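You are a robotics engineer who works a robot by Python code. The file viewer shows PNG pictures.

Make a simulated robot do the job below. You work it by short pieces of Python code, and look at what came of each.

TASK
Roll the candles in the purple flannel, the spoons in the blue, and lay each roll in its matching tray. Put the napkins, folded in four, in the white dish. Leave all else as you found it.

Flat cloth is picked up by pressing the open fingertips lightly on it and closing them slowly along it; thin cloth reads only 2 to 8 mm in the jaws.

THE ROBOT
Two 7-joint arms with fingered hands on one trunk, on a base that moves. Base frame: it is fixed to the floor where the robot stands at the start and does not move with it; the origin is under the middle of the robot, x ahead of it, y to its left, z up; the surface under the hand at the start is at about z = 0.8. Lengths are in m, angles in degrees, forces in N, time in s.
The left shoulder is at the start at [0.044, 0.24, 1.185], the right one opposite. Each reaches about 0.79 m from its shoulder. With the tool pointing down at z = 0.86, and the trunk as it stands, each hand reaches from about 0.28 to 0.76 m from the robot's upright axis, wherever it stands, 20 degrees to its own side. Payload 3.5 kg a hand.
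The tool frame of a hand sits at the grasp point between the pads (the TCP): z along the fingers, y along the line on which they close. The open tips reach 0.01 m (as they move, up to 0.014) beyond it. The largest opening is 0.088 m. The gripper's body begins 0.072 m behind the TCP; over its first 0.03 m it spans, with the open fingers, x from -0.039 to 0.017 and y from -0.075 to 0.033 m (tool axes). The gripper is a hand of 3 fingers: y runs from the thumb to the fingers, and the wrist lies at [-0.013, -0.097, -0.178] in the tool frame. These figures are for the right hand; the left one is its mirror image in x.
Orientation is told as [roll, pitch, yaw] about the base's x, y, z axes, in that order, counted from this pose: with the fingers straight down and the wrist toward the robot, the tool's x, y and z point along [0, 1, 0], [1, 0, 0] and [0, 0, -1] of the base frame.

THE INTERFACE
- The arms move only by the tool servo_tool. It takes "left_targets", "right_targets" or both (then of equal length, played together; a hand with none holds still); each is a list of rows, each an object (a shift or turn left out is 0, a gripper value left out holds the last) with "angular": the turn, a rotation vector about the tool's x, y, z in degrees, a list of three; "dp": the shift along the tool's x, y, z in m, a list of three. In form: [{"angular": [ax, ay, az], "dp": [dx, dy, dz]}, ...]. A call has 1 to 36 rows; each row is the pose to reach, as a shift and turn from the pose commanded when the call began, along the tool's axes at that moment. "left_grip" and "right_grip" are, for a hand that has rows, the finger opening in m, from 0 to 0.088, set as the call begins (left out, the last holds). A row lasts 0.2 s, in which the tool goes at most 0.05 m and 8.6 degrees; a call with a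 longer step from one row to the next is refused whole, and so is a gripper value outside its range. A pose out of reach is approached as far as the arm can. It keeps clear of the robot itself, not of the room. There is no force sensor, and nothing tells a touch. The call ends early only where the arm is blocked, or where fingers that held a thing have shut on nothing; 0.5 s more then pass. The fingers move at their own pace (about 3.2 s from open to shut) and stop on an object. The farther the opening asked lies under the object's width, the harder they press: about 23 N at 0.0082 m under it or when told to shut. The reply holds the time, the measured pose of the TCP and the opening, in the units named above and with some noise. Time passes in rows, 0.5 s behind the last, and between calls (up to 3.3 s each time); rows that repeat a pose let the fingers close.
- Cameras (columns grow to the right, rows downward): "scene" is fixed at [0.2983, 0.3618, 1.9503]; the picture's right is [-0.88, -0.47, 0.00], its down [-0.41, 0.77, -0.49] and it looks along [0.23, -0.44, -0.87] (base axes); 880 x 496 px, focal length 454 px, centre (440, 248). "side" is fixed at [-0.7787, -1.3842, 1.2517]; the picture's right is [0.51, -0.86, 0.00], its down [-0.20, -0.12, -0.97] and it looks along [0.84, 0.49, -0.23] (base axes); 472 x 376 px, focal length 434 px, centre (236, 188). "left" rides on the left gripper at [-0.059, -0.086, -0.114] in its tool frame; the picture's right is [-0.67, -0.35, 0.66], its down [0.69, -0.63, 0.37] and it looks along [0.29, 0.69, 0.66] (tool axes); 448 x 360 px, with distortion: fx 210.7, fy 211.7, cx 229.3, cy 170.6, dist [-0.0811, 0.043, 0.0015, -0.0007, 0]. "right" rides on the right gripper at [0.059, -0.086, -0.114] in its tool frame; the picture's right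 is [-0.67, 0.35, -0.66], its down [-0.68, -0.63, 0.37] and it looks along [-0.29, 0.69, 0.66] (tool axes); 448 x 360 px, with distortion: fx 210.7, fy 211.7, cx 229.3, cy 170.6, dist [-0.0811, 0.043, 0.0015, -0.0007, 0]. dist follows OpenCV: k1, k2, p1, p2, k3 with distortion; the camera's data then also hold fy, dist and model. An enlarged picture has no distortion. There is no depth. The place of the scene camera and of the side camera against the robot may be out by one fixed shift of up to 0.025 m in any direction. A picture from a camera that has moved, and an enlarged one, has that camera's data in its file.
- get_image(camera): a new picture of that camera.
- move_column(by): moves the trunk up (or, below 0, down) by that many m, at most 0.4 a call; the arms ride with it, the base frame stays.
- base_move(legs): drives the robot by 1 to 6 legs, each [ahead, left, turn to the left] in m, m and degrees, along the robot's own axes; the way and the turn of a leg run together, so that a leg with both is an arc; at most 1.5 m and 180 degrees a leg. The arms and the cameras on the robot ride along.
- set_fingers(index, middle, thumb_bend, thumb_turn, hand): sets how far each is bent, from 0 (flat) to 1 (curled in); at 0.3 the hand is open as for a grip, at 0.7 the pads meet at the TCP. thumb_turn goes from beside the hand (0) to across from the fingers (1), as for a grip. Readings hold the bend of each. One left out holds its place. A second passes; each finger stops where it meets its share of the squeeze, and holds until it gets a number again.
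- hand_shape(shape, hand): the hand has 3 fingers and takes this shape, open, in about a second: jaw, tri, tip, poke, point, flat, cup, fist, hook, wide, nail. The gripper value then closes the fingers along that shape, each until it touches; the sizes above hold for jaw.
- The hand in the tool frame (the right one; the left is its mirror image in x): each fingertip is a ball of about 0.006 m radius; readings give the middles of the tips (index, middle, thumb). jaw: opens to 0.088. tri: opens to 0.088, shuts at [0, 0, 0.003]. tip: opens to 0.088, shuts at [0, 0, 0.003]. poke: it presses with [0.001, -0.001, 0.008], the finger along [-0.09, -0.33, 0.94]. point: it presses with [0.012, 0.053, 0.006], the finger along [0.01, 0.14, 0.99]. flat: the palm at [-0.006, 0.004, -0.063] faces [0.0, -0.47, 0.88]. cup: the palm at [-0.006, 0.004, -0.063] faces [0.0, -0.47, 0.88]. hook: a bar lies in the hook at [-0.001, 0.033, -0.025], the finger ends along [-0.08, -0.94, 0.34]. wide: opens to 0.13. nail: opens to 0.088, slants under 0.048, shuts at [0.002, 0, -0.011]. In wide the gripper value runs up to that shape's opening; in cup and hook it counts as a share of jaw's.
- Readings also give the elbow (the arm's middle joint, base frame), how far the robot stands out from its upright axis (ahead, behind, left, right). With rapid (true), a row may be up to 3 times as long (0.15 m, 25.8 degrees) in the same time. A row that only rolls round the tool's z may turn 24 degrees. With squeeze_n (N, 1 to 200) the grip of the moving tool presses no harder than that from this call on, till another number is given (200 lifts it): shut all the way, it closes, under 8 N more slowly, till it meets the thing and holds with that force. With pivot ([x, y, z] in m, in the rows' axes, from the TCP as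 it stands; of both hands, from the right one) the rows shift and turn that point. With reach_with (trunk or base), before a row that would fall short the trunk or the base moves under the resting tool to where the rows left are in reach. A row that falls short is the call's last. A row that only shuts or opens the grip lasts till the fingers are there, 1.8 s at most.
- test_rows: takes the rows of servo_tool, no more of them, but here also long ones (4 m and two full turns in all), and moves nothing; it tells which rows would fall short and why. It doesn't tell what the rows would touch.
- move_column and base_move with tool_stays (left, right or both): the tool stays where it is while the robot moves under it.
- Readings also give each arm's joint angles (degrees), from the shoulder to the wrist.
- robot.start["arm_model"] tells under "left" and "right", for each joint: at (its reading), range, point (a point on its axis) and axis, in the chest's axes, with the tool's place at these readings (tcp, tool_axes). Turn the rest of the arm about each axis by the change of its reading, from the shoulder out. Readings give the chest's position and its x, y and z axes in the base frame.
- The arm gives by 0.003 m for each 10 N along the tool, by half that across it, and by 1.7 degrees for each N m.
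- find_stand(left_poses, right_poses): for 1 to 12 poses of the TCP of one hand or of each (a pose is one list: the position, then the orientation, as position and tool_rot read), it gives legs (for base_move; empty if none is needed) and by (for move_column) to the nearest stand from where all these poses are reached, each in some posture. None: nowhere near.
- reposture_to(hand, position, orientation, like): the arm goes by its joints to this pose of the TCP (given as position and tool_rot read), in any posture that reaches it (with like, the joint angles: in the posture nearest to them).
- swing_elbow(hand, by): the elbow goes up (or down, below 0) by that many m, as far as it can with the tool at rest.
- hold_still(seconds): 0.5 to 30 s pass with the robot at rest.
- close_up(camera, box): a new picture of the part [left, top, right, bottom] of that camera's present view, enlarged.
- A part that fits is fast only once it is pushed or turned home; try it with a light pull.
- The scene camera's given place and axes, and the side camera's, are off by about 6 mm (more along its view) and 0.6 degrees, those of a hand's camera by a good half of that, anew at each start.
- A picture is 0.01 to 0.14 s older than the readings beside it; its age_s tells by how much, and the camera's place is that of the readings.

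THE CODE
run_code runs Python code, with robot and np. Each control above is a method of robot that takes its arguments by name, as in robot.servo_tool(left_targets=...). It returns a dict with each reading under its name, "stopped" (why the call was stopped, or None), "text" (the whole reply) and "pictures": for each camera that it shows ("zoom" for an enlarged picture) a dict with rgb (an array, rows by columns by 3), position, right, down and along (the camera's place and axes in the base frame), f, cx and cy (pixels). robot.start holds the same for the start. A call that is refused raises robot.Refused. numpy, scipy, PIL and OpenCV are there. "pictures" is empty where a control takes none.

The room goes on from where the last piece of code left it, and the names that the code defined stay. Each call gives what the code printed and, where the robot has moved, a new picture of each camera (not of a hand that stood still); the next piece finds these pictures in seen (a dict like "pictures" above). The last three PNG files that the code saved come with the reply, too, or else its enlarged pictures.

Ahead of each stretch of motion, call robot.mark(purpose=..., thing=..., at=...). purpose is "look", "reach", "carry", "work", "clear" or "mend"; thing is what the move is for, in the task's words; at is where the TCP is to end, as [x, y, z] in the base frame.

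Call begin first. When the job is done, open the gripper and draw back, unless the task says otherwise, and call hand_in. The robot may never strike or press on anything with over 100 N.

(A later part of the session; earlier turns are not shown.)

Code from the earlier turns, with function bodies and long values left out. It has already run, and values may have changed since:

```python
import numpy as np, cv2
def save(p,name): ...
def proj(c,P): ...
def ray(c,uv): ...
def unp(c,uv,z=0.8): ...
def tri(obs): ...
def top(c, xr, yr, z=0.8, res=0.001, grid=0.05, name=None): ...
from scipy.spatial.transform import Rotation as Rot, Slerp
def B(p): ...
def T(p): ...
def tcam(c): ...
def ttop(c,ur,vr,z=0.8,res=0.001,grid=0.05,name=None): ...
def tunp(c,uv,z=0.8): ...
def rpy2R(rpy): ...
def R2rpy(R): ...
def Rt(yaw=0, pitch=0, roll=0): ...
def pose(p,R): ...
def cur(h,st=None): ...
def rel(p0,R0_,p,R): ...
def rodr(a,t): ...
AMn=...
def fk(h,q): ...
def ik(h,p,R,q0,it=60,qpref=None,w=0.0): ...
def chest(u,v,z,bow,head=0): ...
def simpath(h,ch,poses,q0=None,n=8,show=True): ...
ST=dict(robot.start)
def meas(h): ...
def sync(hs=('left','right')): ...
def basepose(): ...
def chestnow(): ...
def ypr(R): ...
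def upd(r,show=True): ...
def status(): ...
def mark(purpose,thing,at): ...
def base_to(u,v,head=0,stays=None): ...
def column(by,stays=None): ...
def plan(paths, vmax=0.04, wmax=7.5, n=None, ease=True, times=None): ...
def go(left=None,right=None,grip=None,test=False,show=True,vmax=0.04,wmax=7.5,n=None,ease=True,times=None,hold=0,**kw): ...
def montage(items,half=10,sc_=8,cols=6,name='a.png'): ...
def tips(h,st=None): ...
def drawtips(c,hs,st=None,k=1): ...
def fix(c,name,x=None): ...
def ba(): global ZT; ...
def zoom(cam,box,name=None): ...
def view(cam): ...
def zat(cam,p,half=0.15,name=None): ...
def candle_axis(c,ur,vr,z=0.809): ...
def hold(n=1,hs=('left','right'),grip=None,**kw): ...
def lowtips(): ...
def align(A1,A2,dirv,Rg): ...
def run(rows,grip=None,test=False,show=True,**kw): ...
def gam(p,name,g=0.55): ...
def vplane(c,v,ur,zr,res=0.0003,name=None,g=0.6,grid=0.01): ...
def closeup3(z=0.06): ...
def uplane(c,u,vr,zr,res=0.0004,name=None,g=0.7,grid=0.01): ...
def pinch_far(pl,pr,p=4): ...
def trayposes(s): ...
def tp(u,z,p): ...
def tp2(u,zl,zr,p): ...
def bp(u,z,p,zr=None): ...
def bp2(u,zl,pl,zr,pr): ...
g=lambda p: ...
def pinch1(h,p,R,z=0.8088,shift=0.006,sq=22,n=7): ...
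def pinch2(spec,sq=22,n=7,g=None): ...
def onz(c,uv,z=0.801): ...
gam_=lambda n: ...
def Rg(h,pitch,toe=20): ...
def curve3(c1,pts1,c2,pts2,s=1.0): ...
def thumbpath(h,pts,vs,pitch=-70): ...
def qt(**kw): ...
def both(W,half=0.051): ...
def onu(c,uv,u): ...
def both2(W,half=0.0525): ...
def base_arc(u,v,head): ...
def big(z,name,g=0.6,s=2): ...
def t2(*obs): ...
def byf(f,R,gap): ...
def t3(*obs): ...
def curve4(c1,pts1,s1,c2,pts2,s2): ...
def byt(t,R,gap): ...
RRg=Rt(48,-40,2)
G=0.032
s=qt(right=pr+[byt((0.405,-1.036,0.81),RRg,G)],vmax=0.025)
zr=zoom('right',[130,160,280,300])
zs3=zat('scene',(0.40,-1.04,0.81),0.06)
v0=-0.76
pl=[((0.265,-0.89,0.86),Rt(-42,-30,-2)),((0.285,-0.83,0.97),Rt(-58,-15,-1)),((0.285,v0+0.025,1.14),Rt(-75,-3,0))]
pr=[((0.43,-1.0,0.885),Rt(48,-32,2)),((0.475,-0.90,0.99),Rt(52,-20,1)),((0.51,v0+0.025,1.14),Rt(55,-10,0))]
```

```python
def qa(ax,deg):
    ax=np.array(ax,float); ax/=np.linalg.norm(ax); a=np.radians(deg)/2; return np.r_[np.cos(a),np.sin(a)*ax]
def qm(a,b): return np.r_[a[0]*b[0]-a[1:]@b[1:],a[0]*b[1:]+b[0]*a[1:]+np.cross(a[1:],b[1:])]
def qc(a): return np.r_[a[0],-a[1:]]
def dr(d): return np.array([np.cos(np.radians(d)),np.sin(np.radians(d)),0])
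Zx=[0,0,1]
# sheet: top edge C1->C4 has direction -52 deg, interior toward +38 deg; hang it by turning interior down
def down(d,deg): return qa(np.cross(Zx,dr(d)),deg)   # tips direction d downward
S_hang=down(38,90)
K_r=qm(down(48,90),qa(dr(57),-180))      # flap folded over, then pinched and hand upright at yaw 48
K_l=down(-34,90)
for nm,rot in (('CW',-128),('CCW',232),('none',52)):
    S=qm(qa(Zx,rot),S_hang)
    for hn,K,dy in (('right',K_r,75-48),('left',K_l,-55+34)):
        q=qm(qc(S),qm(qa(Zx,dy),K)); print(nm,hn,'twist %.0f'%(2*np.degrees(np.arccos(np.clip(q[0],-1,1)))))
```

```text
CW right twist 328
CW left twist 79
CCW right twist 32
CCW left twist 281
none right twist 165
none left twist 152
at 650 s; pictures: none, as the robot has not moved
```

```python
S=[(0.025,1.14),(0.02,1.105),(-0.057,1.045),(-0.12,0.99),(-0.17,0.938),(-0.067,0.895),(-0.017,0.82)]
for bu,off,yl,yr in [(-0.087,0.0,-25,0),(-0.14,0.0,-15,0),(-0.14,0.05,-10,0)]:
    v0=-0.761-0.085+off
    print('--- base u',bu,'v0',v0,yl,yr)
    ch=chest(bu+0.014,-0.763,1.155,7.7)
    simpath('left',ch,[((0.27,-0.89,0.88),Rt(-34,-28,0))]+[((0.262,v0-s,z),Rt(yl,-5,0)) for s,z in S],ST['left_joint angles'])
    simpath('right',ch,[((0.43,-1.0,0.885),Rt(35,-30,0)),((0.47,-0.93,0.99),Rt(15,-15,0))]+[((0.505,v0-s,z),Rt(yr,-10,0)) for s,z in S],ST['right_joint angles'])
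```

```text
--- base u -0.087 v0 -0.846 -25 0
left [ 0.27 -0.89  0.88] q [ 48.  14. -75. 120.  13. -95.  94.] err 0.000 0.0 worst 0.000 elbow [ 0.18 -0.51  0.93] wrist [ 0.14 -0.78  0.99]
left [ 0.262 -0.871  1.14 ] q [  61.  -20.  -29.  120.   63. -156.   93.] err 0.042 15.3 worst 0.042 elbow [ 0.18 -0.68  0.99] wrist [ 0.18 -0.79  1.25]
left [ 0.262 -0.866  1.105] q [  53.  -20.  -33.  123.   59. -156.   91.] err 0.034 12.7 worst 0.041 elbow [ 0.16 -0.68  0.96] wrist [ 0.17 -0.79  1.22]
left [ 0.262 -0.789  1.045] q [  32.  -20.  -34.  137.   48. -156.   72.] err 0.023 8.8 worst 0.033 elbow [ 0.08 -0.65  0.9 ] wrist [ 0.15 -0.72  1.17]
left [ 0.262 -0.726  0.99 ] q [  21.  -20.  -27.  143.   48. -156.   59.] err 0.012 2.8 worst 0.022 elbow [ 0.04 -0.64  0.88] wrist [ 0.16 -0.67  1.14]
left [ 0.262 -0.676  0.938] q [  13.  -22.  -15.  143.   46. -148.   40.] err 0.013 2.6 worst 0.013 elbow [ 0.01 -0.65  0.88] wrist [ 0.18 -0.63  1.11]
left [ 0.262 -0.779  0.895] q [   8.  -14.  -38.  132.   22. -121.   43.] err 0.000 0.0 worst 0.008 elbow [-0.01 -0.62  0.86] wrist [ 0.17 -0.72  1.06]
left [ 0.262 -0.829  0.82 ] q [  10.   -7.  -46.  117.   12. -101.   49.] err 0.000 0.0 worst 0.000 elbow [-0.01 -0.58  0.86] wrist [ 0.17 -0.77  0.99]
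right [ 0.43  -1.     0.885] q [ 13.  41.  -4. 111.  74. -50.  -6.] err 0.000 0.0 worst 0.000 elbow [ 0.03 -1.19  0.92] wrist [ 0.3  -1.11  0.99]
right [ 0.47 -0.93  0.99] q [  42.   33.  -14.  116.   61. -102.   57.] err 0.000 0.0 worst 0.000 elbow [ 0.17 -1.13  0.96] wrist [ 0.34 -0.98  1.14]
right [ 0.505 -0.871  1.14 ] q [  75.   25.  -17.   97.   78. -141.   92.] err 0.000 0.0 worst 0.000 elbow [ 0.27 -1.04  1.08] wrist [ 0.38 -0.88  1.3 ]
right [ 0.505 -0.866  1.105] q [  71.   24.  -19.   99.   73. -136.   90.] err 0.000 0.0 worst 0.000 elbow [ 0.27 -1.05  1.06] wrist [ 0.38 -0.88  1.26]
right [ 0.505 -0.789  1.045] q [  70.   17.  -30.   94.   59. -126.   92.] err 0.000 0.0 worst 0.000 elbow [ 0.26 -1.01  1.04] wrist [ 0.38 -0.8   1.2 ]
right [ 0.505 -0.726  0.99 ] q [  70.   10.  -39.   85.   49. -115.   93.] err 0.000 0.0 worst 0.000 elbow [ 0.26 -0.97  1.03] wrist [ 0.38 -0.74  1.15]
right [ 0.505 -0.676  0.938] q [  71.    4.  -46.   73.   42. -104.   95.] err 0.000 0.0 worst 0.000 elbow [ 0.25 -0.94  1.03] wrist [ 0.38 -0.69  1.1 ]
right [ 0.505 -0.779  0.895] q [  59.   19.  -46.   89.   42. -100.   90.] err 0.000 0.0 worst 0.000 elbow [ 0.23 -1.03  0.99] wrist [ 0.38 -0.79  1.05]
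right [ 0.505 -0.829  0.82 ] q [ 52.  26. -51.  88.  34. -85.  88.] err 0.000 0.0 worst 0.000 elbow [ 0.21 -1.07  0.97] wrist [ 0.38 -0.84  0.98]
--- base u -0.14 v0 -0.846 -15 0
left [ 0.27 -0.89  0.88] q [ 55.  18. -74. 113.  16. -85.  94.] err 0.000 0.0 worst 0.000 elbow [ 0.16 -0.5   0.96] wrist [ 0.14 -0.79  0.99]
left [ 0.262 -0.871  1.14 ] q [  97.   13.  -45.  106.  116. -155.  143.] err 0.000 0.0 worst 0.000 elbow [ 0.23 -0.59  1.17] wrist [ 0.16 -0.83  1.31]
left [ 0.262 -0.866  1.105] q [  91.   12.  -47.  110.  111. -156.  143.] err 0.000 0.0 worst 0.000 elbow [ 0.23 -0.58  1.14] wrist [ 0.16 -0.82  1.27]
left [ 0.262 -0.789  1.045] q [  76.   22.  -46.  126.  106. -157.  140.] err 0.000 0.0 worst 0.000 elbow [ 0.22 -0.51  1.07] wrist [ 0.16 -0.75  1.21]
left [ 0.262 -0.726  0.99 ] q [  54.   23.  -39.  135.   92. -157.  123.] err 0.000 0.0 worst 0.000 elbow [ 0.16 -0.46  0.98] wrist [ 0.16 -0.68  1.16]
left [ 0.262 -0.676  0.938] q [  37.   28.  -33.  139.   69. -136.   96.] err 0.000 0.0 worst 0.000 elbow [ 0.09 -0.42  0.93] wrist [ 0.16 -0.63  1.11]
left [ 0.262 -0.779  0.895] q [  42.   15.  -50.  124.   52. -130.   99.] err 0.000 0.0 worst 0.000 elbow [ 0.11 -0.49  0.92] wrist [ 0.16 -0.74  1.06]
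left [ 0.262 -0.829  0.82 ] q [  44.   12.  -62.  109.   37. -111.   99.] err 0.000 0.0 worst 0.000 elbow [ 0.11 -0.51  0.92] wrist [ 0.16 -0.79  0.99]
right [ 0.43  -1.     0.885] q [ 22.  40.  -8. 100.  77. -49. -10.] err 0.000 0.0 worst 0.000 elbow [ 0.02 -1.18  0.93] wrist [ 0.3  -1.11  0.99]
right [ 0.47 -0.93  0.99] q [ 48.  32. -15. 103.  58. -94.  50.] err 0.000 0.0 worst 0.000 elbow [ 0.14 -1.12  0.98] wrist [ 0.34 -0.98  1.14]
right [ 0.505 -0.871  1.14 ] q [  79.   23.  -17.   83.   65. -125.   76.] err 0.000 0.0 worst 0.000 elbow [ 0.23 -1.03  1.1 ] wrist [ 0.38 -0.88  1.3 ]
right [ 0.505 -0.866  1.105] q [  75.   22.  -19.   85.   62. -121.   76.] err 0.000 0.0 worst 0.000 elbow [ 0.22 -1.03  1.08] wrist [ 0.38 -0.88  1.26]
right [ 0.505 -0.789  1.045] q [  74.   15.  -28.   79.   51. -112.   79.] err 0.000 0.0 worst 0.000 elbow [ 0.22 -0.99  1.06] wrist [ 0.38 -0.8   1.2 ]
right [ 0.505 -0.726  0.99 ] q [  75.    7.  -35.   69.   43. -101.   82.] err 0.000 0.0 worst 0.000 elbow [ 0.21 -0.95  1.05] wrist [ 0.38 -0.74  1.15]
right [ 0.505 -0.676  0.938] q [ 77.   0. -42.  55.  36. -89.  83.] err 0.000 0.0 worst 0.000 elbow [ 0.2  -0.91  1.05] wrist [ 0.38 -0.69  1.1 ]
right [ 0.505 -0.779  0.895] q [ 63.  15. -41.  73.  37. -89.  79.] err 0.000 0.0 worst 0.000 elbow [ 0.19 -1.    1.  ] wrist [ 0.38 -0.79  1.05]
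right [ 0.505 -0.829  0.82 ] q [ 56.  20. -45.  72.  31. -75.  76.] err 0.000 0.0 worst 0.000 elbow [ 0.17 -1.04  0.98] wrist [ 0.38 -0.84  0.98]
--- base u -0.14 v0 -0.7959999999999999 -10 0
left [ 0.27 -0.89  0.88] q [ 55.  18. -74. 113.  16. -85.  94.] err 0.000 0.0 worst 0.000 elbow [ 0.16 -0.5   0.96] wrist [ 0.14 -0.79  0.99]
left [ 0.262 -0.821  1.14 ] q [  59.  -19.  -22.  120.   50. -158.   89.] err 0.041 15.2 worst 0.041 elbow [ 0.12 -0.68  0.98] wrist [ 0.15 -0.77  1.25]
left [ 0.262 -0.816  1.105] q [  52.  -19.  -25.  122.   48. -158.   88.] err 0.033 12.2 worst 0.040 elbow [ 0.11 -0.67  0.96] wrist [ 0.15 -0.77  1.22]
left [ 0.262 -0.739  1.045] q [  37.  -19.  -23.  134.   42. -158.   73.] err 0.019 7.1 worst 0.031 elbow [ 0.06 -0.65  0.91] wrist [ 0.14 -0.7   1.18]
left [ 0.262 -0.676  0.99 ] q [  28.  -19.  -13.  139.   45. -158.   62.] err 0.004 1.4 worst 0.017 elbow [ 0.03 -0.64  0.89] wrist [ 0.15 -0.64  1.15]
left [ 0.262 -0.626  0.938] q [  20.   -6.   -9.  141.   50. -145.   57.] err 0.000 0.0 worst 0.000 elbow [ 0.   -0.57  0.86] wrist [ 0.15 -0.59  1.11]
left [ 0.262 -0.729  0.895] q [  20.   -3.  -32.  129.   30. -128.   66.] err 0.000 0.0 worst 0.000 elbow [ 0.   -0.56  0.86] wrist [ 0.15 -0.7   1.06]
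left [ 0.262 -0.779  0.82 ] q [  21.    2.  -44.  115.   19. -109.   72.] err 0.000 0.0 worst 0.000 elbow [ 0.   -0.54  0.86] wrist [ 0.15 -0.75  0.99]
right [ 0.43  -1.     0.885] q [ 22.  40.  -8. 100.  77. -49. -10.] err 0.000 0.0 worst 0.000 elbow [ 0.02 -1.18  0.93] wrist [ 0.3  -1.11  0.99]
right [ 0.47 -0.93  0.99] q [ 48.  32. -15. 103.  58. -94.  50.] err 0.000 0.0 worst 0.000 elbow [ 0.14 -1.12  0.98] wrist [ 0.34 -0.98  1.14]
right [ 0.505 -0.821  1.14 ] q [  82.   17.  -19.   78.   61. -124.   78.] err 0.000 0.0 worst 0.000 elbow [ 0.23 -0.99  1.11] wrist [ 0.38 -0.83  1.3 ]
right [ 0.505 -0.816  1.105] q [  78.   17.  -22.   80.   58. -120.   78.] err 0.000 0.0 worst 0.000 elbow [ 0.23 -1.    1.09] wrist [ 0.38 -0.83  1.26]
right [ 0.505 -0.739  1.045] q [  79.    9.  -30.   71.   48. -109.   81.] err 0.000 0.0 worst 0.000 elbow [ 0.22 -0.95  1.07] wrist [ 0.38 -0.75  1.2 ]
right [ 0.505 -0.676  0.99 ] q [ 81.   1. -38.  57.  40. -97.  83.] err 0.000 0.0 worst 0.000 elbow [ 0.21 -0.91  1.08] wrist [ 0.38 -0.69  1.15]
right [ 0.505 -0.626  0.938] q [ 86.  -9. -44.  36.  34. -80.  83.] err 0.000 0.0 worst 0.000 elbow [ 0.19 -0.86  1.09] wrist [ 0.38 -0.64  1.1 ]
right [ 0.505 -0.729  0.895] q [ 68.   8. -44.  65.  35. -87.  82.] err 0.000 0.0 worst 0.000 elbow [ 0.2  -0.96  1.02] wrist [ 0.38 -0.74  1.05]
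right [ 0.505 -0.779  0.82 ] q [ 61.  13. -48.  65.  30. -75.  80.] err 0.000 0.0 worst 0.000 elbow [ 0.18 -1.    0.99] wrist [ 0.38 -0.79  0.98]
at 650 s; pictures: none, as the robot has not moved
```

```python
status()
print(basepose(), chestnow())
c=view('scene'); 
from PIL import Image
Image.fromarray(c['rgb']).save('a.png')
c2=view('side'); Image.fromarray(c2['rgb']).resize((944,752)).save('b.png')
```

```text
t 648.8 base [-0.087 -0.761 -0.05 ] chest [-0.074 -0.763  1.154] bow 7.7 out [0.51, 0.26, 0.32, 0.48]
  left [ 0.2495 -0.913   0.8053] ypr [-34.4 -39.8  -1.8] dev [-1.4  1.   0.3] gap 0.0 bend [0.7, 0.7, 0.7, 1.0] q [44, 13, -90, 105, -19, -81, 110] elb [ 0.15 -0.51  0.91]
  right [ 0.3978 -1.0223  0.8288] ypr [ 48.1 -39.9   2.1] dev [ 0.3 -0.8 -0.2] gap 0.0 bend [0.67, 0.7, 0.33, 1.0] q [7, 35, 3, 96, 118, -58, -54] elb [-0.   -1.17  0.9 ]
(np.float64(-0.08696370940312559), np.float64(-0.761307121500153), -0.05000000000000071) (array([-0.07431646, -0.76324286,  1.1539    ]), array([[ 9.90933378e-01, -1.53842444e-03,  1.34688826e-01],
       [ 1.72621222e-03,  1.00000227e+00, -9.69569220e-04],
       [-1.34700000e-01,  1.20000000e-03,  9.90900000e-01]]))
at 650 s; pictures: a.png, b.png
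```

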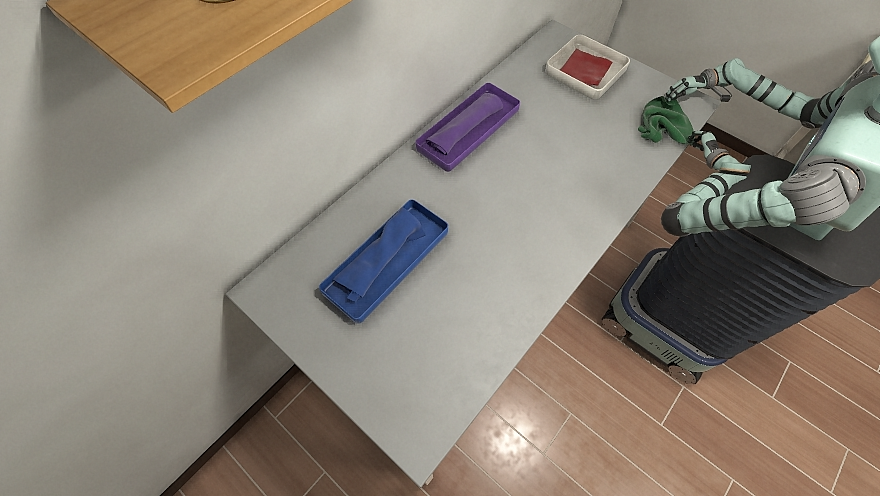

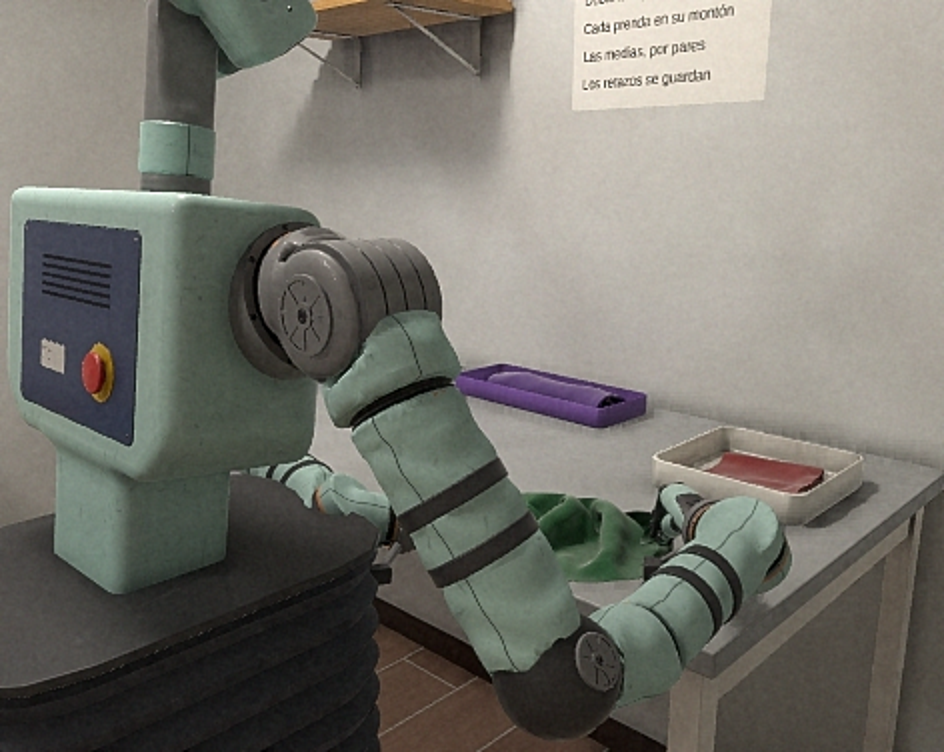

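```python
print(AMn['left']['range'] if 'range' in AMn['left'] else AMn['left'].keys())
c,Rc=chestnow()
print(fk('left',np.array(ST['left_joint angles']))[3])
```

```text
dict_keys(['at', 'rng', 'pt', 'ax', 'tcp', 'R'])
[[ 4.99976007e-04 -9.55254158e-01 -2.95785806e-01]
 [ 7.14688939e-01 -2.06537719e-01  6.68252864e-01]
 [-6.97418134e-01 -1.37945874e-01  7.03263025e-01]
 [-7.14884772e-01  2.03232077e-01 -6.69056414e-01]
 [ 2.34026209e-01  9.71189778e-01  4.49683035e-02]
 [-2.87587115e-01  6.18156282e-01 -7.31557559e-01]
 [-8.12191434e-01  5.71268054e-01  1.18312661e-01]]
at 650 s; pictures: none, as the robot has not moved
```

```python
print(AMn['left']['rng'].tolist())
def best_q(h,ch,p,R,qs):
    c,Rc=ch; out=[]
    for q0 in qs:
        q,ep,er,pts=ik(h,Rc.T@(np.array(p)-c),Rc.T@R,q0,it=100)
        out.append((q,ep,er,c+Rc@pts[3]))
    return out
def runpath(h,ch,poses,q0,n=6):
    c,Rc=ch; q=np.array(q0,float); p0,r0,_,_=fk(h,q); res=[]
    for p,R in poses:
        p1=Rc.T@(np.array(p)-c); r1=Rc.T@R; sl=Slerp([0,1],Rot.from_matrix([r0,r1])); worst=0; mm=999
        for s in np.linspace(0,1,n+1)[1:]:
            q,ep,er,pts=ik(h,p0+(p1-p0)*s,sl(s).as_matrix(),q); worst=max(worst,ep+0.2*np.radians(er))
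            rng=AMn[h]['rng']; mm=min(mm,np.minimum(q-rng[:,0],rng[:,1]-q).min())
        p0,r0=p1,r1; res.append((worst,mm,q.copy(),c+Rc@pts[3]))
    return res
SZ=[(0.02,1.14),(0.02,1.105),(-0.057,1.045),(-0.12,0.99),(-0.17,0.938),(-0.12,0.925),(-0.067,0.895),(-0.017,0.82)]
v0=-0.846
for ub in(-0.14,-0.18,-0.22):
  for vb in (-0.761,-0.70,-0.82):
    ch=chest(ub+0.013,vb,1.154,7.7)
    for yl,ph,pl in[(-15,-20,-15),(-15,-35,-20),(-25,-35,-20),(0,-35,-20)]:
        L=[((0.262,v0-s,z),Rt(yl,pl+(ph-pl)*(z-0.82)/0.32,0)) for s,z in SZ]
        r=runpath('left',ch,[((0.2495,-0.913,0.805),meas('left')[1])]+L,ST['left_joint angles'])
        print(ub,vb,(yl,ph,pl),'L worst',np.round([x[0] for x in r],3).max(),'margin',np.round([x[1] for x in r]).astype(int).tolist(),'elbz min %.2f'%min(x[3][2] for x in r))
    Rr=[((0.505,v0-s,z),Rt(0,-10-15*(z-0.82)/0.32,0)) for s,z in SZ]
    r=runpath('right',ch,[meas('right')]+Rr,ST['right_joint angles'])
    print('   R worst',np.round([x[0] for x in r],3).max(),'margin',np.round([x[1] for x in r]).astype(int).tolist(),'elbz min %.2f'%min(x[3][2] for x in r))
```

```text
[[-66.0, 170.0], [-23.0, 147.0], [-147.0, 147.0], [2.0, 144.0], [-164.0, 164.0], [-164.0, 164.0], [-172.0, 172.0]]
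-0.14 -0.761 (-15, -20, -15) L worst 0.046 margin [36, 6, 1, 1, 4, 1, 2, 9, 19] elbz min 0.89
-0.14 -0.761 (-15, -35, -20) L worst 0.002 margin [36, 5, 6, 7, 1, 1, 1, 1, 1] elbz min 0.86
-0.14 -0.761 (-25, -35, -20) L worst 0.005 margin [36, 15, 16, 5, 1, 1, 1, 1, 1] elbz min 0.87
-0.14 -0.761 (0, -35, -20) L worst 0.017 margin [36, 5, 1, 6, 5, 2, 3, 11, 24] elbz min 0.90
   R worst 0.0 margin [45, 34, 43, 35, 28, 22, 23, 29, 36] elbz min 0.91
-0.14 -0.7 (-15, -20, -15) L worst 0.014 margin [26, 7, 1, 4, 7, 7, 8, 17, 29] elbz min 0.93
-0.14 -0.7 (-15, -35, -20) L worst 0.0 margin [26, 6, 6, 10, 9, 5, 7, 15, 28] elbz min 0.92
-0.14 -0.7 (-25, -35, -20) L worst 0.0 margin [26, 7, 7, 11, 7, 4, 5, 13, 25] elbz min 0.90
-0.14 -0.7 (0, -35, -20) L worst 0.013 margin [26, 3, 1, 4, 5, 10, 11, 21, 22] elbz min 0.92
   R worst 0.0 margin [35, 35, 45, 45, 41, 34, 35, 42, 48] elbz min 0.92
-0.14 -0.82 (-15, -20, -15) L worst 0.048 margin [35, 5, 5, 2, 1, 1, 1, 2, 5] elbz min 0.86
-0.14 -0.82 (-15, -35, -20) L worst 0.034 margin [35, 8, 10, 1, 1, 1, 1, 1, 2] elbz min 0.87
-0.14 -0.82 (-25, -35, -20) L worst 0.033 margin [35, 6, 6, 1, 1, 1, 1, 1, 2] elbz min 0.85
-0.14 -0.82 (0, -35, -20) L worst 0.02 margin [35, 2, 3, 4, 1, 1, 1, 1, 1] elbz min 0.87
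   R worst 0.0 margin [47, 28, 28, 22, 16, 10, 11, 17, 23] elbz min 0.90
-0.18 -0.761 (-15, -20, -15) L worst 0.0 margin [36, 5, 6, 11, 10, 8, 9, 15, 25] elbz min 0.91
-0.18 -0.761 (-15, -35, -20) L worst 0.0 margin [36, 16, 16, 13, 7, 6, 7, 13, 24] elbz min 0.90
-0.18 -0.761 (-25, -35, -20) L worst 0.0 margin [36, 21, 22, 11, 6, 5, 7, 12, 22] elbz min 0.92
-0.18 -0.761 (0, -35, -20) L worst 0.0 margin [36, 3, 4, 7, 11, 8, 9, 17, 27] elbz min 0.89
   R worst 0.0 margin [44, 44, 44, 35, 27, 19, 21, 27, 33] elbz min 0.92
-0.18 -0.7 (-15, -20, -15) L worst 0.0 margin [26, 8, 8, 12, 18, 14, 15, 23, 28] elbz min 0.94
-0.18 -0.7 (-15, -35, -20) L worst 0.0 margin [26, 7, 7, 11, 15, 12, 13, 21, 26] elbz min 0.91
-0.18 -0.7 (-25, -35, -20) L worst 0.0 margin [26, 17, 18, 20, 13, 11, 12, 19, 31] elbz min 0.92
-0.18 -0.7 (0, -35, -20) L worst 0.0 margin [26, 2, 2, 5, 17, 16, 17, 26, 20] elbz min 0.91
   R worst 0.0 margin [35, 45, 56, 48, 39, 31, 32, 39, 45] elbz min 0.93
-0.18 -0.82 (-15, -20, -15) L worst 0.0 margin [38, 4, 4, 8, 5, 4, 5, 9, 18] elbz min 0.91
-0.18 -0.82 (-15, -35, -20) L worst 0.0 margin [38, 14, 15, 5, 1, 1, 3, 7, 16] elbz min 0.90
-0.18 -0.82 (-25, -35, -20) L worst 0.0 margin [38, 11, 12, 3, 1, 1, 4, 8, 15] elbz min 0.93
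-0.18 -0.82 (0, -35, -20) L worst 0.0 margin [38, 11, 11, 10, 4, 3, 4, 10, 20] elbz min 0.89
   R worst 0.036 margin [47, 31, 31, 23, 16, 7, 2, 2, 2] elbz min 0.90
-0.22 -0.761 (-15, -20, -15) L worst 0.0 margin [36, 22, 23, 25, 18, 16, 16, 22, 32] elbz min 0.94
-0.22 -0.761 (-15, -35, -20) L worst 0.0 margin [36, 27, 28, 19, 14, 13, 14, 20, 30] elbz min 0.93
-0.22 -0.761 (-25, -35, -20) L worst 0.0 margin [36, 27, 28, 17, 13, 13, 14, 19, 29] elbz min 0.95
-0.22 -0.761 (0, -35, -20) L worst 0.0 margin [36, 11, 12, 15, 18, 15, 16, 24, 29] elbz min 0.92
   R worst 0.015 margin [42, 44, 44, 34, 25, 9, 9, 31, 31] elbz min 0.93
-0.22 -0.7 (-15, -20, -15) L worst 0.0 margin [26, 13, 13, 16, 26, 22, 23, 30, 27] elbz min 0.94
-0.22 -0.7 (-15, -35, -20) L worst 0.0 margin [26, 16, 16, 19, 22, 19, 20, 28, 28] elbz min 0.94
-0.22 -0.7 (-25, -35, -20) L worst 0.0 margin [26, 27, 28, 26, 20, 18, 19, 26, 33] elbz min 0.95
-0.22 -0.7 (0, -35, -20) L worst 0.0 margin [26, 3, 3, 6, 17, 23, 24, 24, 18] elbz min 0.91
   R worst 0.0 margin [34, 49, 56, 46, 37, 27, 28, 35, 41] elbz min 0.96
-0.22 -0.82 (-15, -20, -15) L worst 0.0 margin [38, 23, 28, 17, 12, 12, 13, 17, 25] elbz min 0.94
-0.22 -0.82 (-15, -35, -20) L worst 0.0 margin [38, 20, 21, 11, 8, 8, 10, 14, 23] elbz min 0.94
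-0.22 -0.82 (-25, -35, -20) L worst 0.0 margin [38, 18, 19, 11, 9, 9, 12, 15, 23] elbz min 0.97
-0.22 -0.82 (0, -35, -20) L worst 0.0 margin [38, 16, 16, 16, 11, 10, 11, 17, 26] elbz min 0.92
   R worst 0.052 margin [47, 33, 32, 24, 9, 16, 17, 9, 9] elbz min 0.92
at 650 s; pictures: none, as the robot has not moved
```

```python
mark('work','green napkin',(0.262,-0.866,1.14))
r=base_to(-0.21,-0.70,0,stays='both'); print(r.get('stopped'))
v0=-0.846
L=[((0.258,-0.905,0.90),Rt(-30,-38,0)),((0.266,-0.875,1.06),Rt(-22,-31,0)),((0.272,v0-0.02,1.14),Rt(-20,-28,0))]
Rr=[((0.43,-0.985,0.92),Rt(38,-37,0)),((0.478,-0.90,1.065),Rt(14,-27,0)),((0.495,v0-0.02,1.14),Rt(5,-22,0))]
print(qt(left=L,right=Rr,vmax=0.03))
for a,b in zip(L,Rr): print(np.linalg.norm(np.array(a[0])-b[0]))
```

```text
t 653.1 base [-0.211 -0.705 -0.05 ] chest [-0.197 -0.706  1.155] bow 7.8 out [0.63, 0.26, 0.3, 0.53]
  left [ 0.2489 -0.9177  0.8055] ypr [-34.2 -39.7  -1.9] dev [0. 0. 0.] gap 0.0 bend [0.7, 0.7, 0.7, 1.0] q [60, 3, -85, 78, -15, -62, 114] elb [ 0.08 -0.52  0.96]
  right [ 0.3968 -1.0265  0.8286] ypr [ 48.1 -40.    2.1] dev [0. 0. 0.] gap 0.0 bend [0.68, 0.71, 0.32, 1.0] q [34, 36, 3, 54, 129, -74, -65] elb [ 0.01 -1.1   0.95]
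None
every row is in reach
0.19074590428106178
0.2135275157912909
0.22299999999999998
at 653 s; pictures: scene, right, left, side
```

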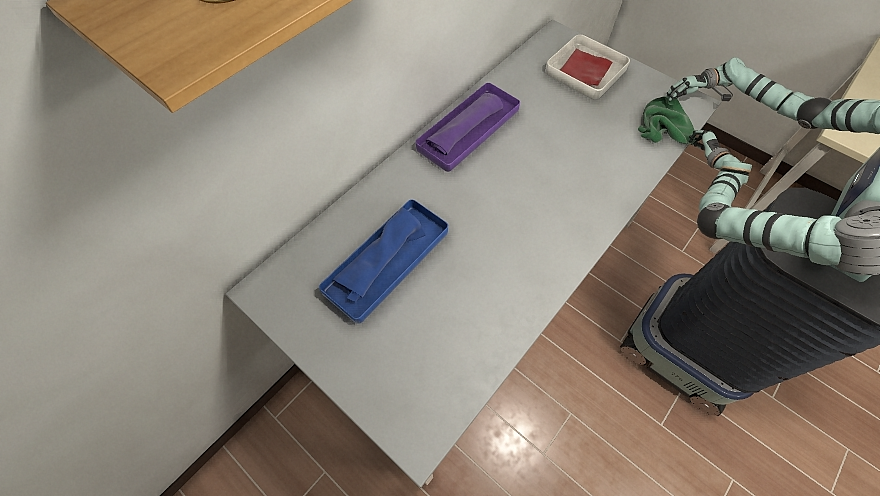

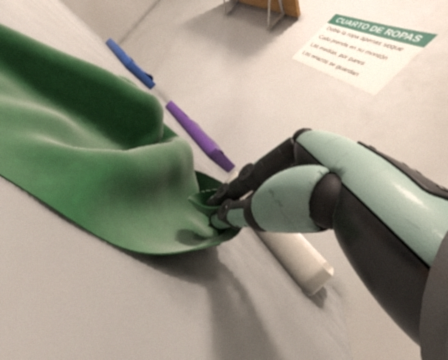

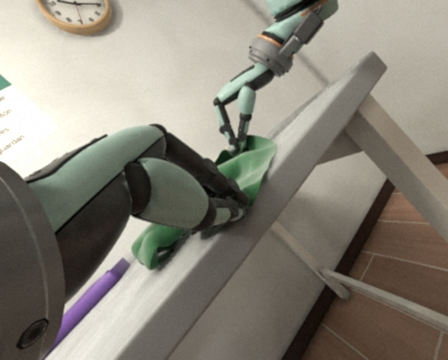

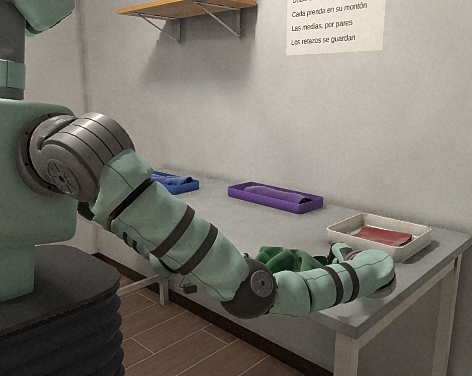

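```python
mark('work','green napkin',(0.272,-0.866,1.14))
r=go(left=L,right=Rr,vmax=0.03)
z1=zat('scene',(0.38,-0.866,1.0),0.25) if False else None
```

```text
t 656.2 base [-0.211 -0.705 -0.05 ] chest [-0.196 -0.705  1.155] bow 7.8 out [0.73, 0.26, 0.31, 0.4]
  left [ 0.271  -0.866   1.1402] ypr [-20.3 -28.    0. ] dev [-1.  -0.   0.2] gap 0.0 bend [0.71, 0.69, 0.7, 1.0] q [90, 8, -48, 101, 59, -120, 104] elb [ 0.15 -0.54  1.12]
  right [ 0.4948 -0.8647  1.1405] ypr [  5.2 -21.8  -0.1] dev [-0.2  1.3  0.5] gap 0.0 bend [0.67, 0.71, 0.32, 1.0] q [76, 33, -20, 79, 56, -93, 56] elb [ 0.15 -1.02  1.1 ]
at 657 s; pictures: scene, right, left, side
```

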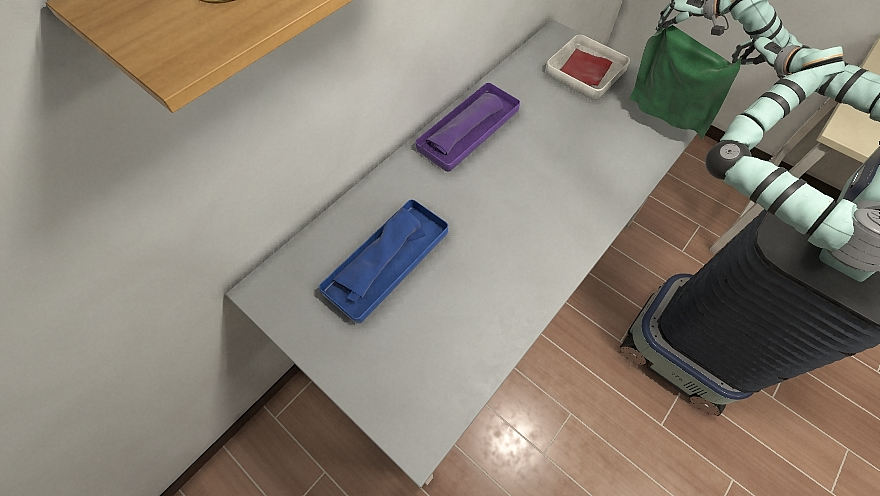

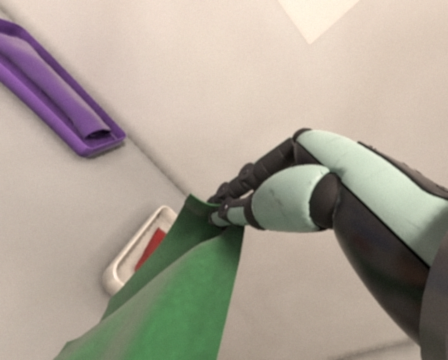

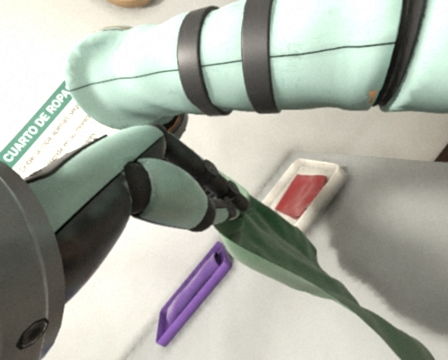

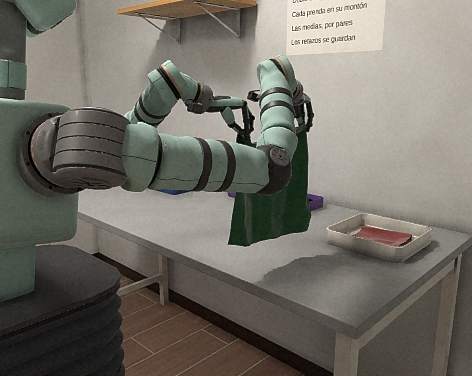

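```python
zs=zoom('scene',[600,0,800,150]); zd=zoom('side',[200,80,340,260])
vplane(zs,-0.866,(0.18,0.60),(0.80,1.20),res=0.0005,name='a.png',g=0.7,grid=0.02)
vplane(zd,-0.866,(0.18,0.60),(0.80,1.20),res=0.0005,name='b.png',g=0.5,grid=0.02)
gam(zs,'c.png',0.7)
print(zs['rgb'].shape, zd['rgb'].shape)
```

```text
(496, 880, 3) (376, 472, 3)
at 658 s; pictures: a.png, b.png, c.png
```

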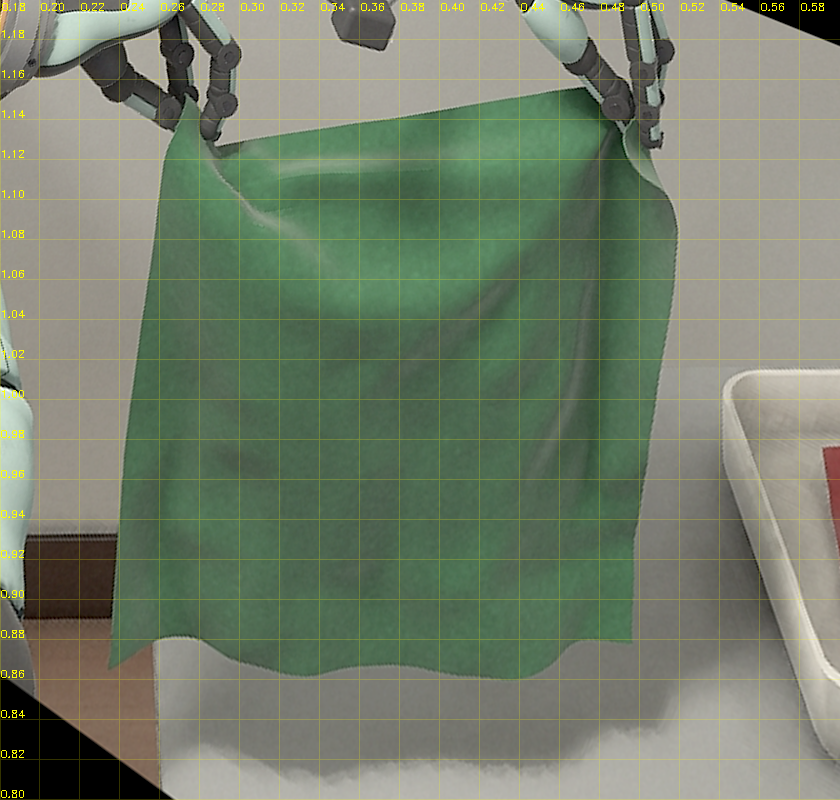

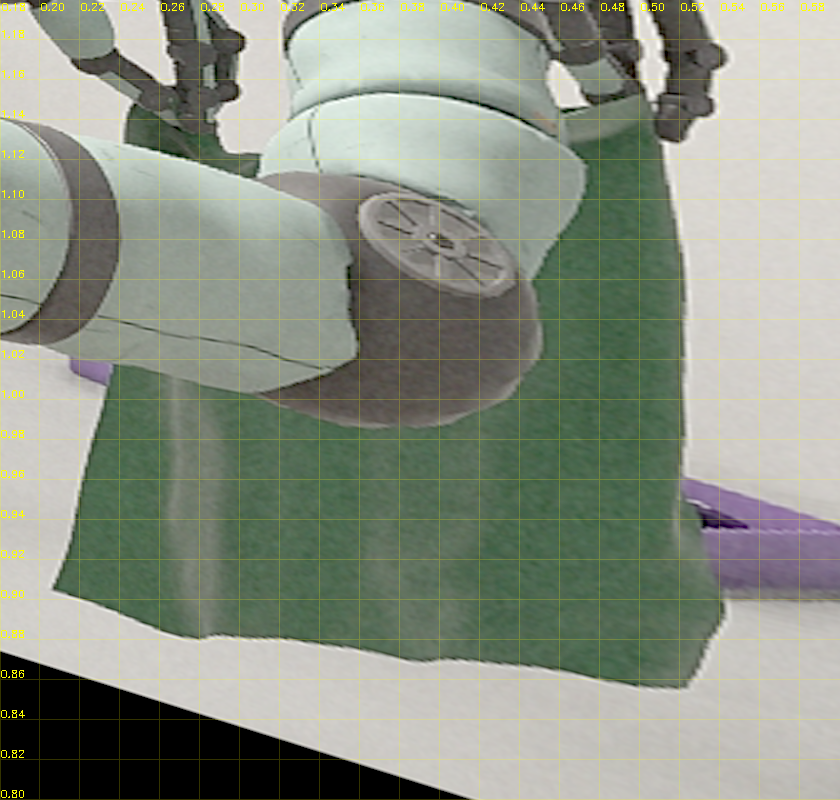

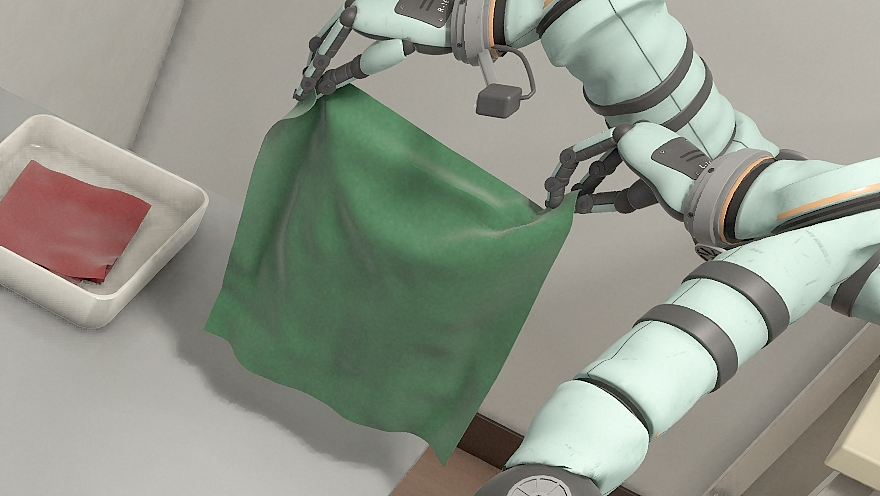

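```python
def pxv(c,u,z,v=-0.866): return proj(tcam(c),np.array([u,v,z]))
for nm,a,b in[('nearbot',(0.2345,0.865),(0.2065,0.9045)),('farbot',(0.4965,0.878),(0.543,0.897))]:
    p,e=tri([(zs,pxv(zs,*a)),(zd,pxv(zd,*b))]); print(nm,T(p).round(4),np.round(e,4))
zr=zoom('right',[150,150,290,270]); gam(zr,'a.png',0.6)
zl=zoom('left',[170,150,310,270]); gam(zl,'b.png',0.6)
zz=zoom('scene',[715,35,765,85]); gam(zz,'c.png',0.6)
print(T(tips('left')).round(3),T(tips('right')).round(3))
```

```text
nearbot [ 0.2346 -0.8377  0.8888] [0.0004 0.0004]
farbot [ 0.5071 -0.8735  0.8926] [0.0195 0.0195]
[[ 0.271 -0.871  1.138]
 [ 0.282 -0.86   1.141]
 [ 0.273 -0.864  1.139]] [[ 0.5   -0.857  1.139]
 [ 0.496 -0.875  1.136]
 [ 0.495 -0.865  1.137]]
at 658 s; pictures: a.png, b.png, c.png
```

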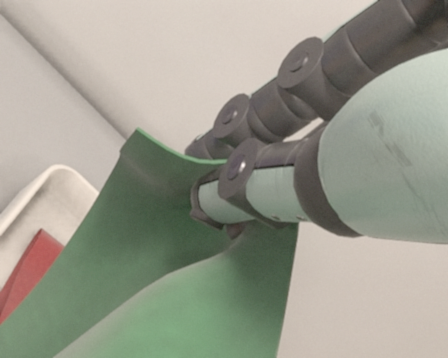

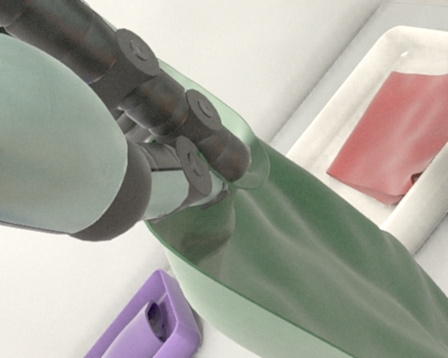

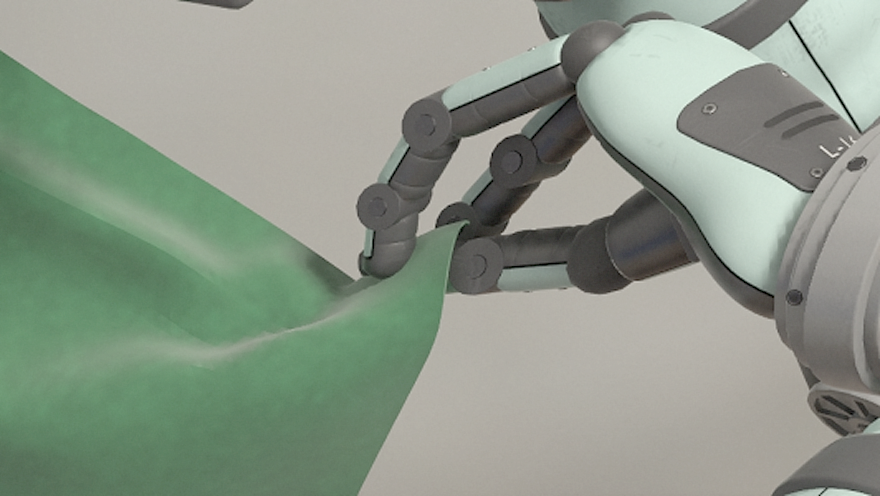

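```python
def LR(W):
    L=[((ul,v0-s,z),Rt(yl,pl,0)) for s,z,ul,ur,yl,pl,yr,pr in W]
    Rr=[((ur,v0-s,z),Rt(yr,pr,0)) for s,z,ul,ur,yl,pl,yr,pr in W]
    return dict(left=L,right=Rr)
W=[(0.02,1.105,0.264,0.489,-20,-28,4,-21),(-0.01,1.078,0.262,0.487,-19,-27,3,-20),(-0.057,1.045,0.261,0.487,-18,-26,2,-19),(-0.12,0.99,0.26,0.487,-17,-24,1,-17),(-0.17,0.938,0.26,0.487,-16,-22,0,-15)]
t=qt(**LR(W),vmax=0.022); print(t)
if 'every' in t:
    mark('work','green napkin',(0.26,v0+0.17,0.938))
    r=go(**LR(W),vmax=0.022)
    zs=zat('scene',(0.38,-0.76,0.85),0.17)
    gam(zs,'a.png',0.7); ttop(zs,(0.18,0.60),(-0.95,-0.60),0.802,0.0005,0.02,'b.png')
    zd=zat('side',(0.38,-0.76,0.87),0.17); big(zd,'c.png',0.5,2)
```

```text
every row is in reach
t 662.3 base [-0.211 -0.705 -0.05 ] chest [-0.196 -0.704  1.155] bow 7.8 out [0.72, 0.26, 0.43, 0.31]
  left [ 0.26   -0.6755  0.9383] ypr [-16.2 -22.1  -0.1] dev [0.  0.5 0.3] gap 0.0 bend [0.71, 0.69, 0.7, 1.0] q [60, 40, -62, 128, 40, -102, 105] elb [ 0.1  -0.34  1.02]
  right [ 0.4873 -0.6738  0.9378] ypr [  0.  -15.   -0.1] dev [ 0.3  2.2 -0.2] gap 0.0 bend [0.67, 0.71, 0.32, 1.0] q [75, 6, -38, 53, 29, -78, 74] elb [ 0.14 -0.88  1.05]
at 663 s; pictures: scene, right, left, side, a.png, b.png, c.png
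```

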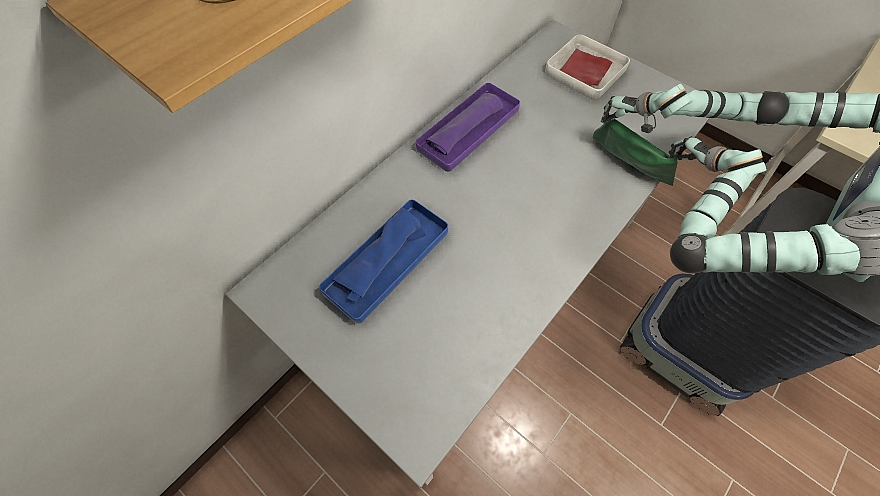

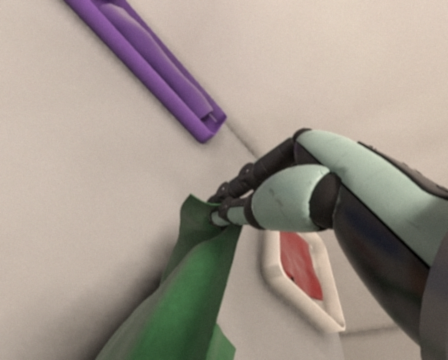

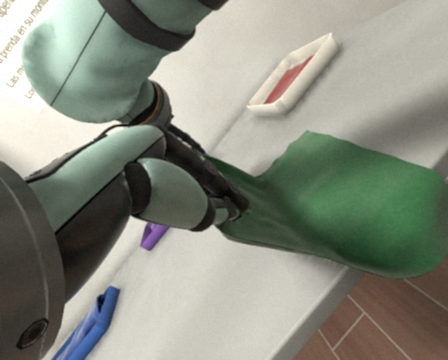

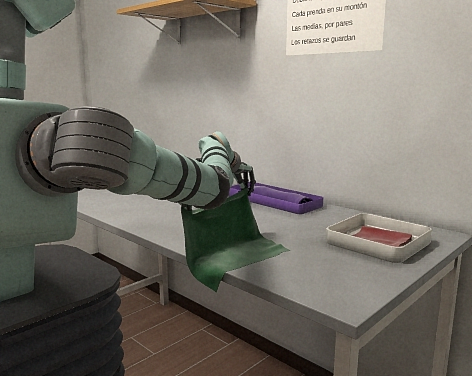

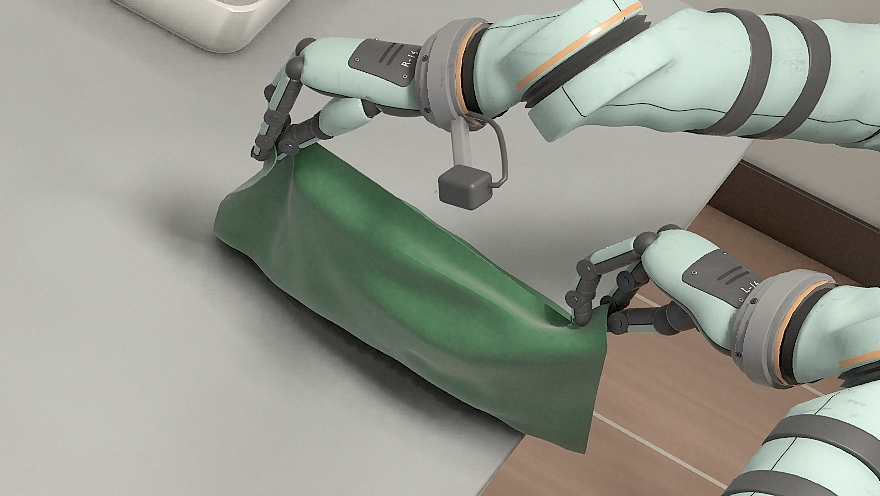

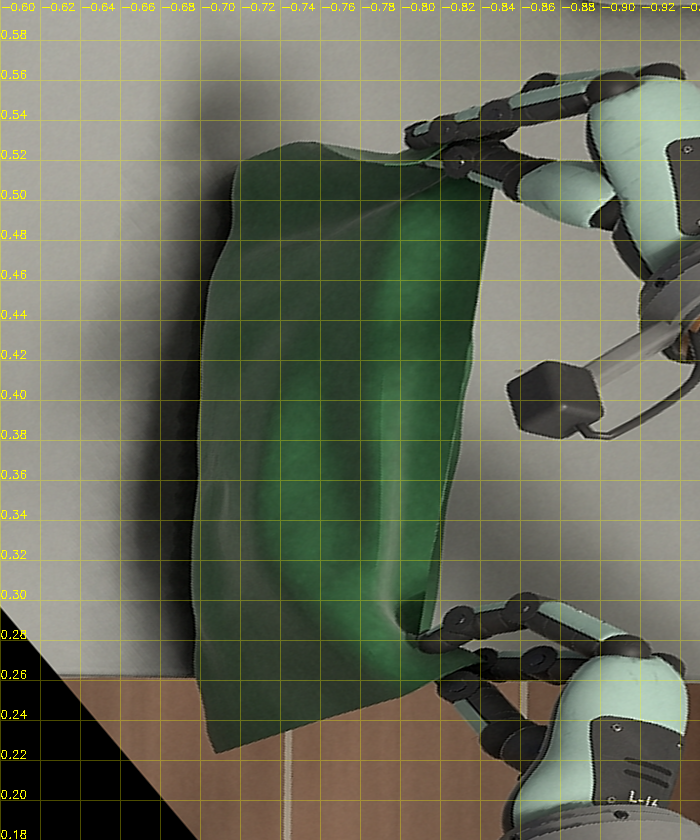

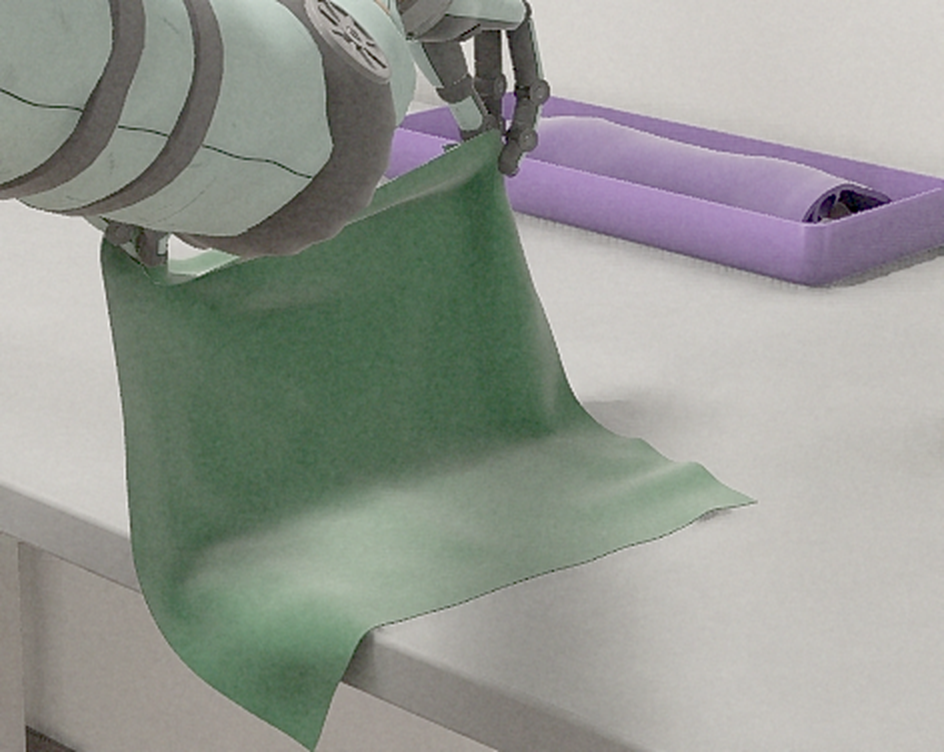

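```python
cl=view('left')
ttop(cl,(0.18,0.60),(-0.95,-0.60),0.802,0.0005,0.02,'a.png')
ttop(zd,(0.18,0.60),(-0.95,-0.60),0.802,0.0005,0.02,'b.png')
for nm,uv in[('farcorner',(757/2,502/2)),('edge@table',(368/2,629/2)),('mid',(560/2,567/2))]:
    print(nm,T(onz(zd,uv,0.802)).round(3) if False else np.round(onz(zd,uv,0.802),3))
zl=zoom('left',[230,110,448,290]); big(zl,'c.png',0.7,2)
```

```text
farcorner [ 0.482 -0.846  0.802]
edge@table [ 0.261 -0.811  0.802]
mid [ 0.363 -0.828  0.802]
at 663 s; pictures: a.png, b.png, c.png
```

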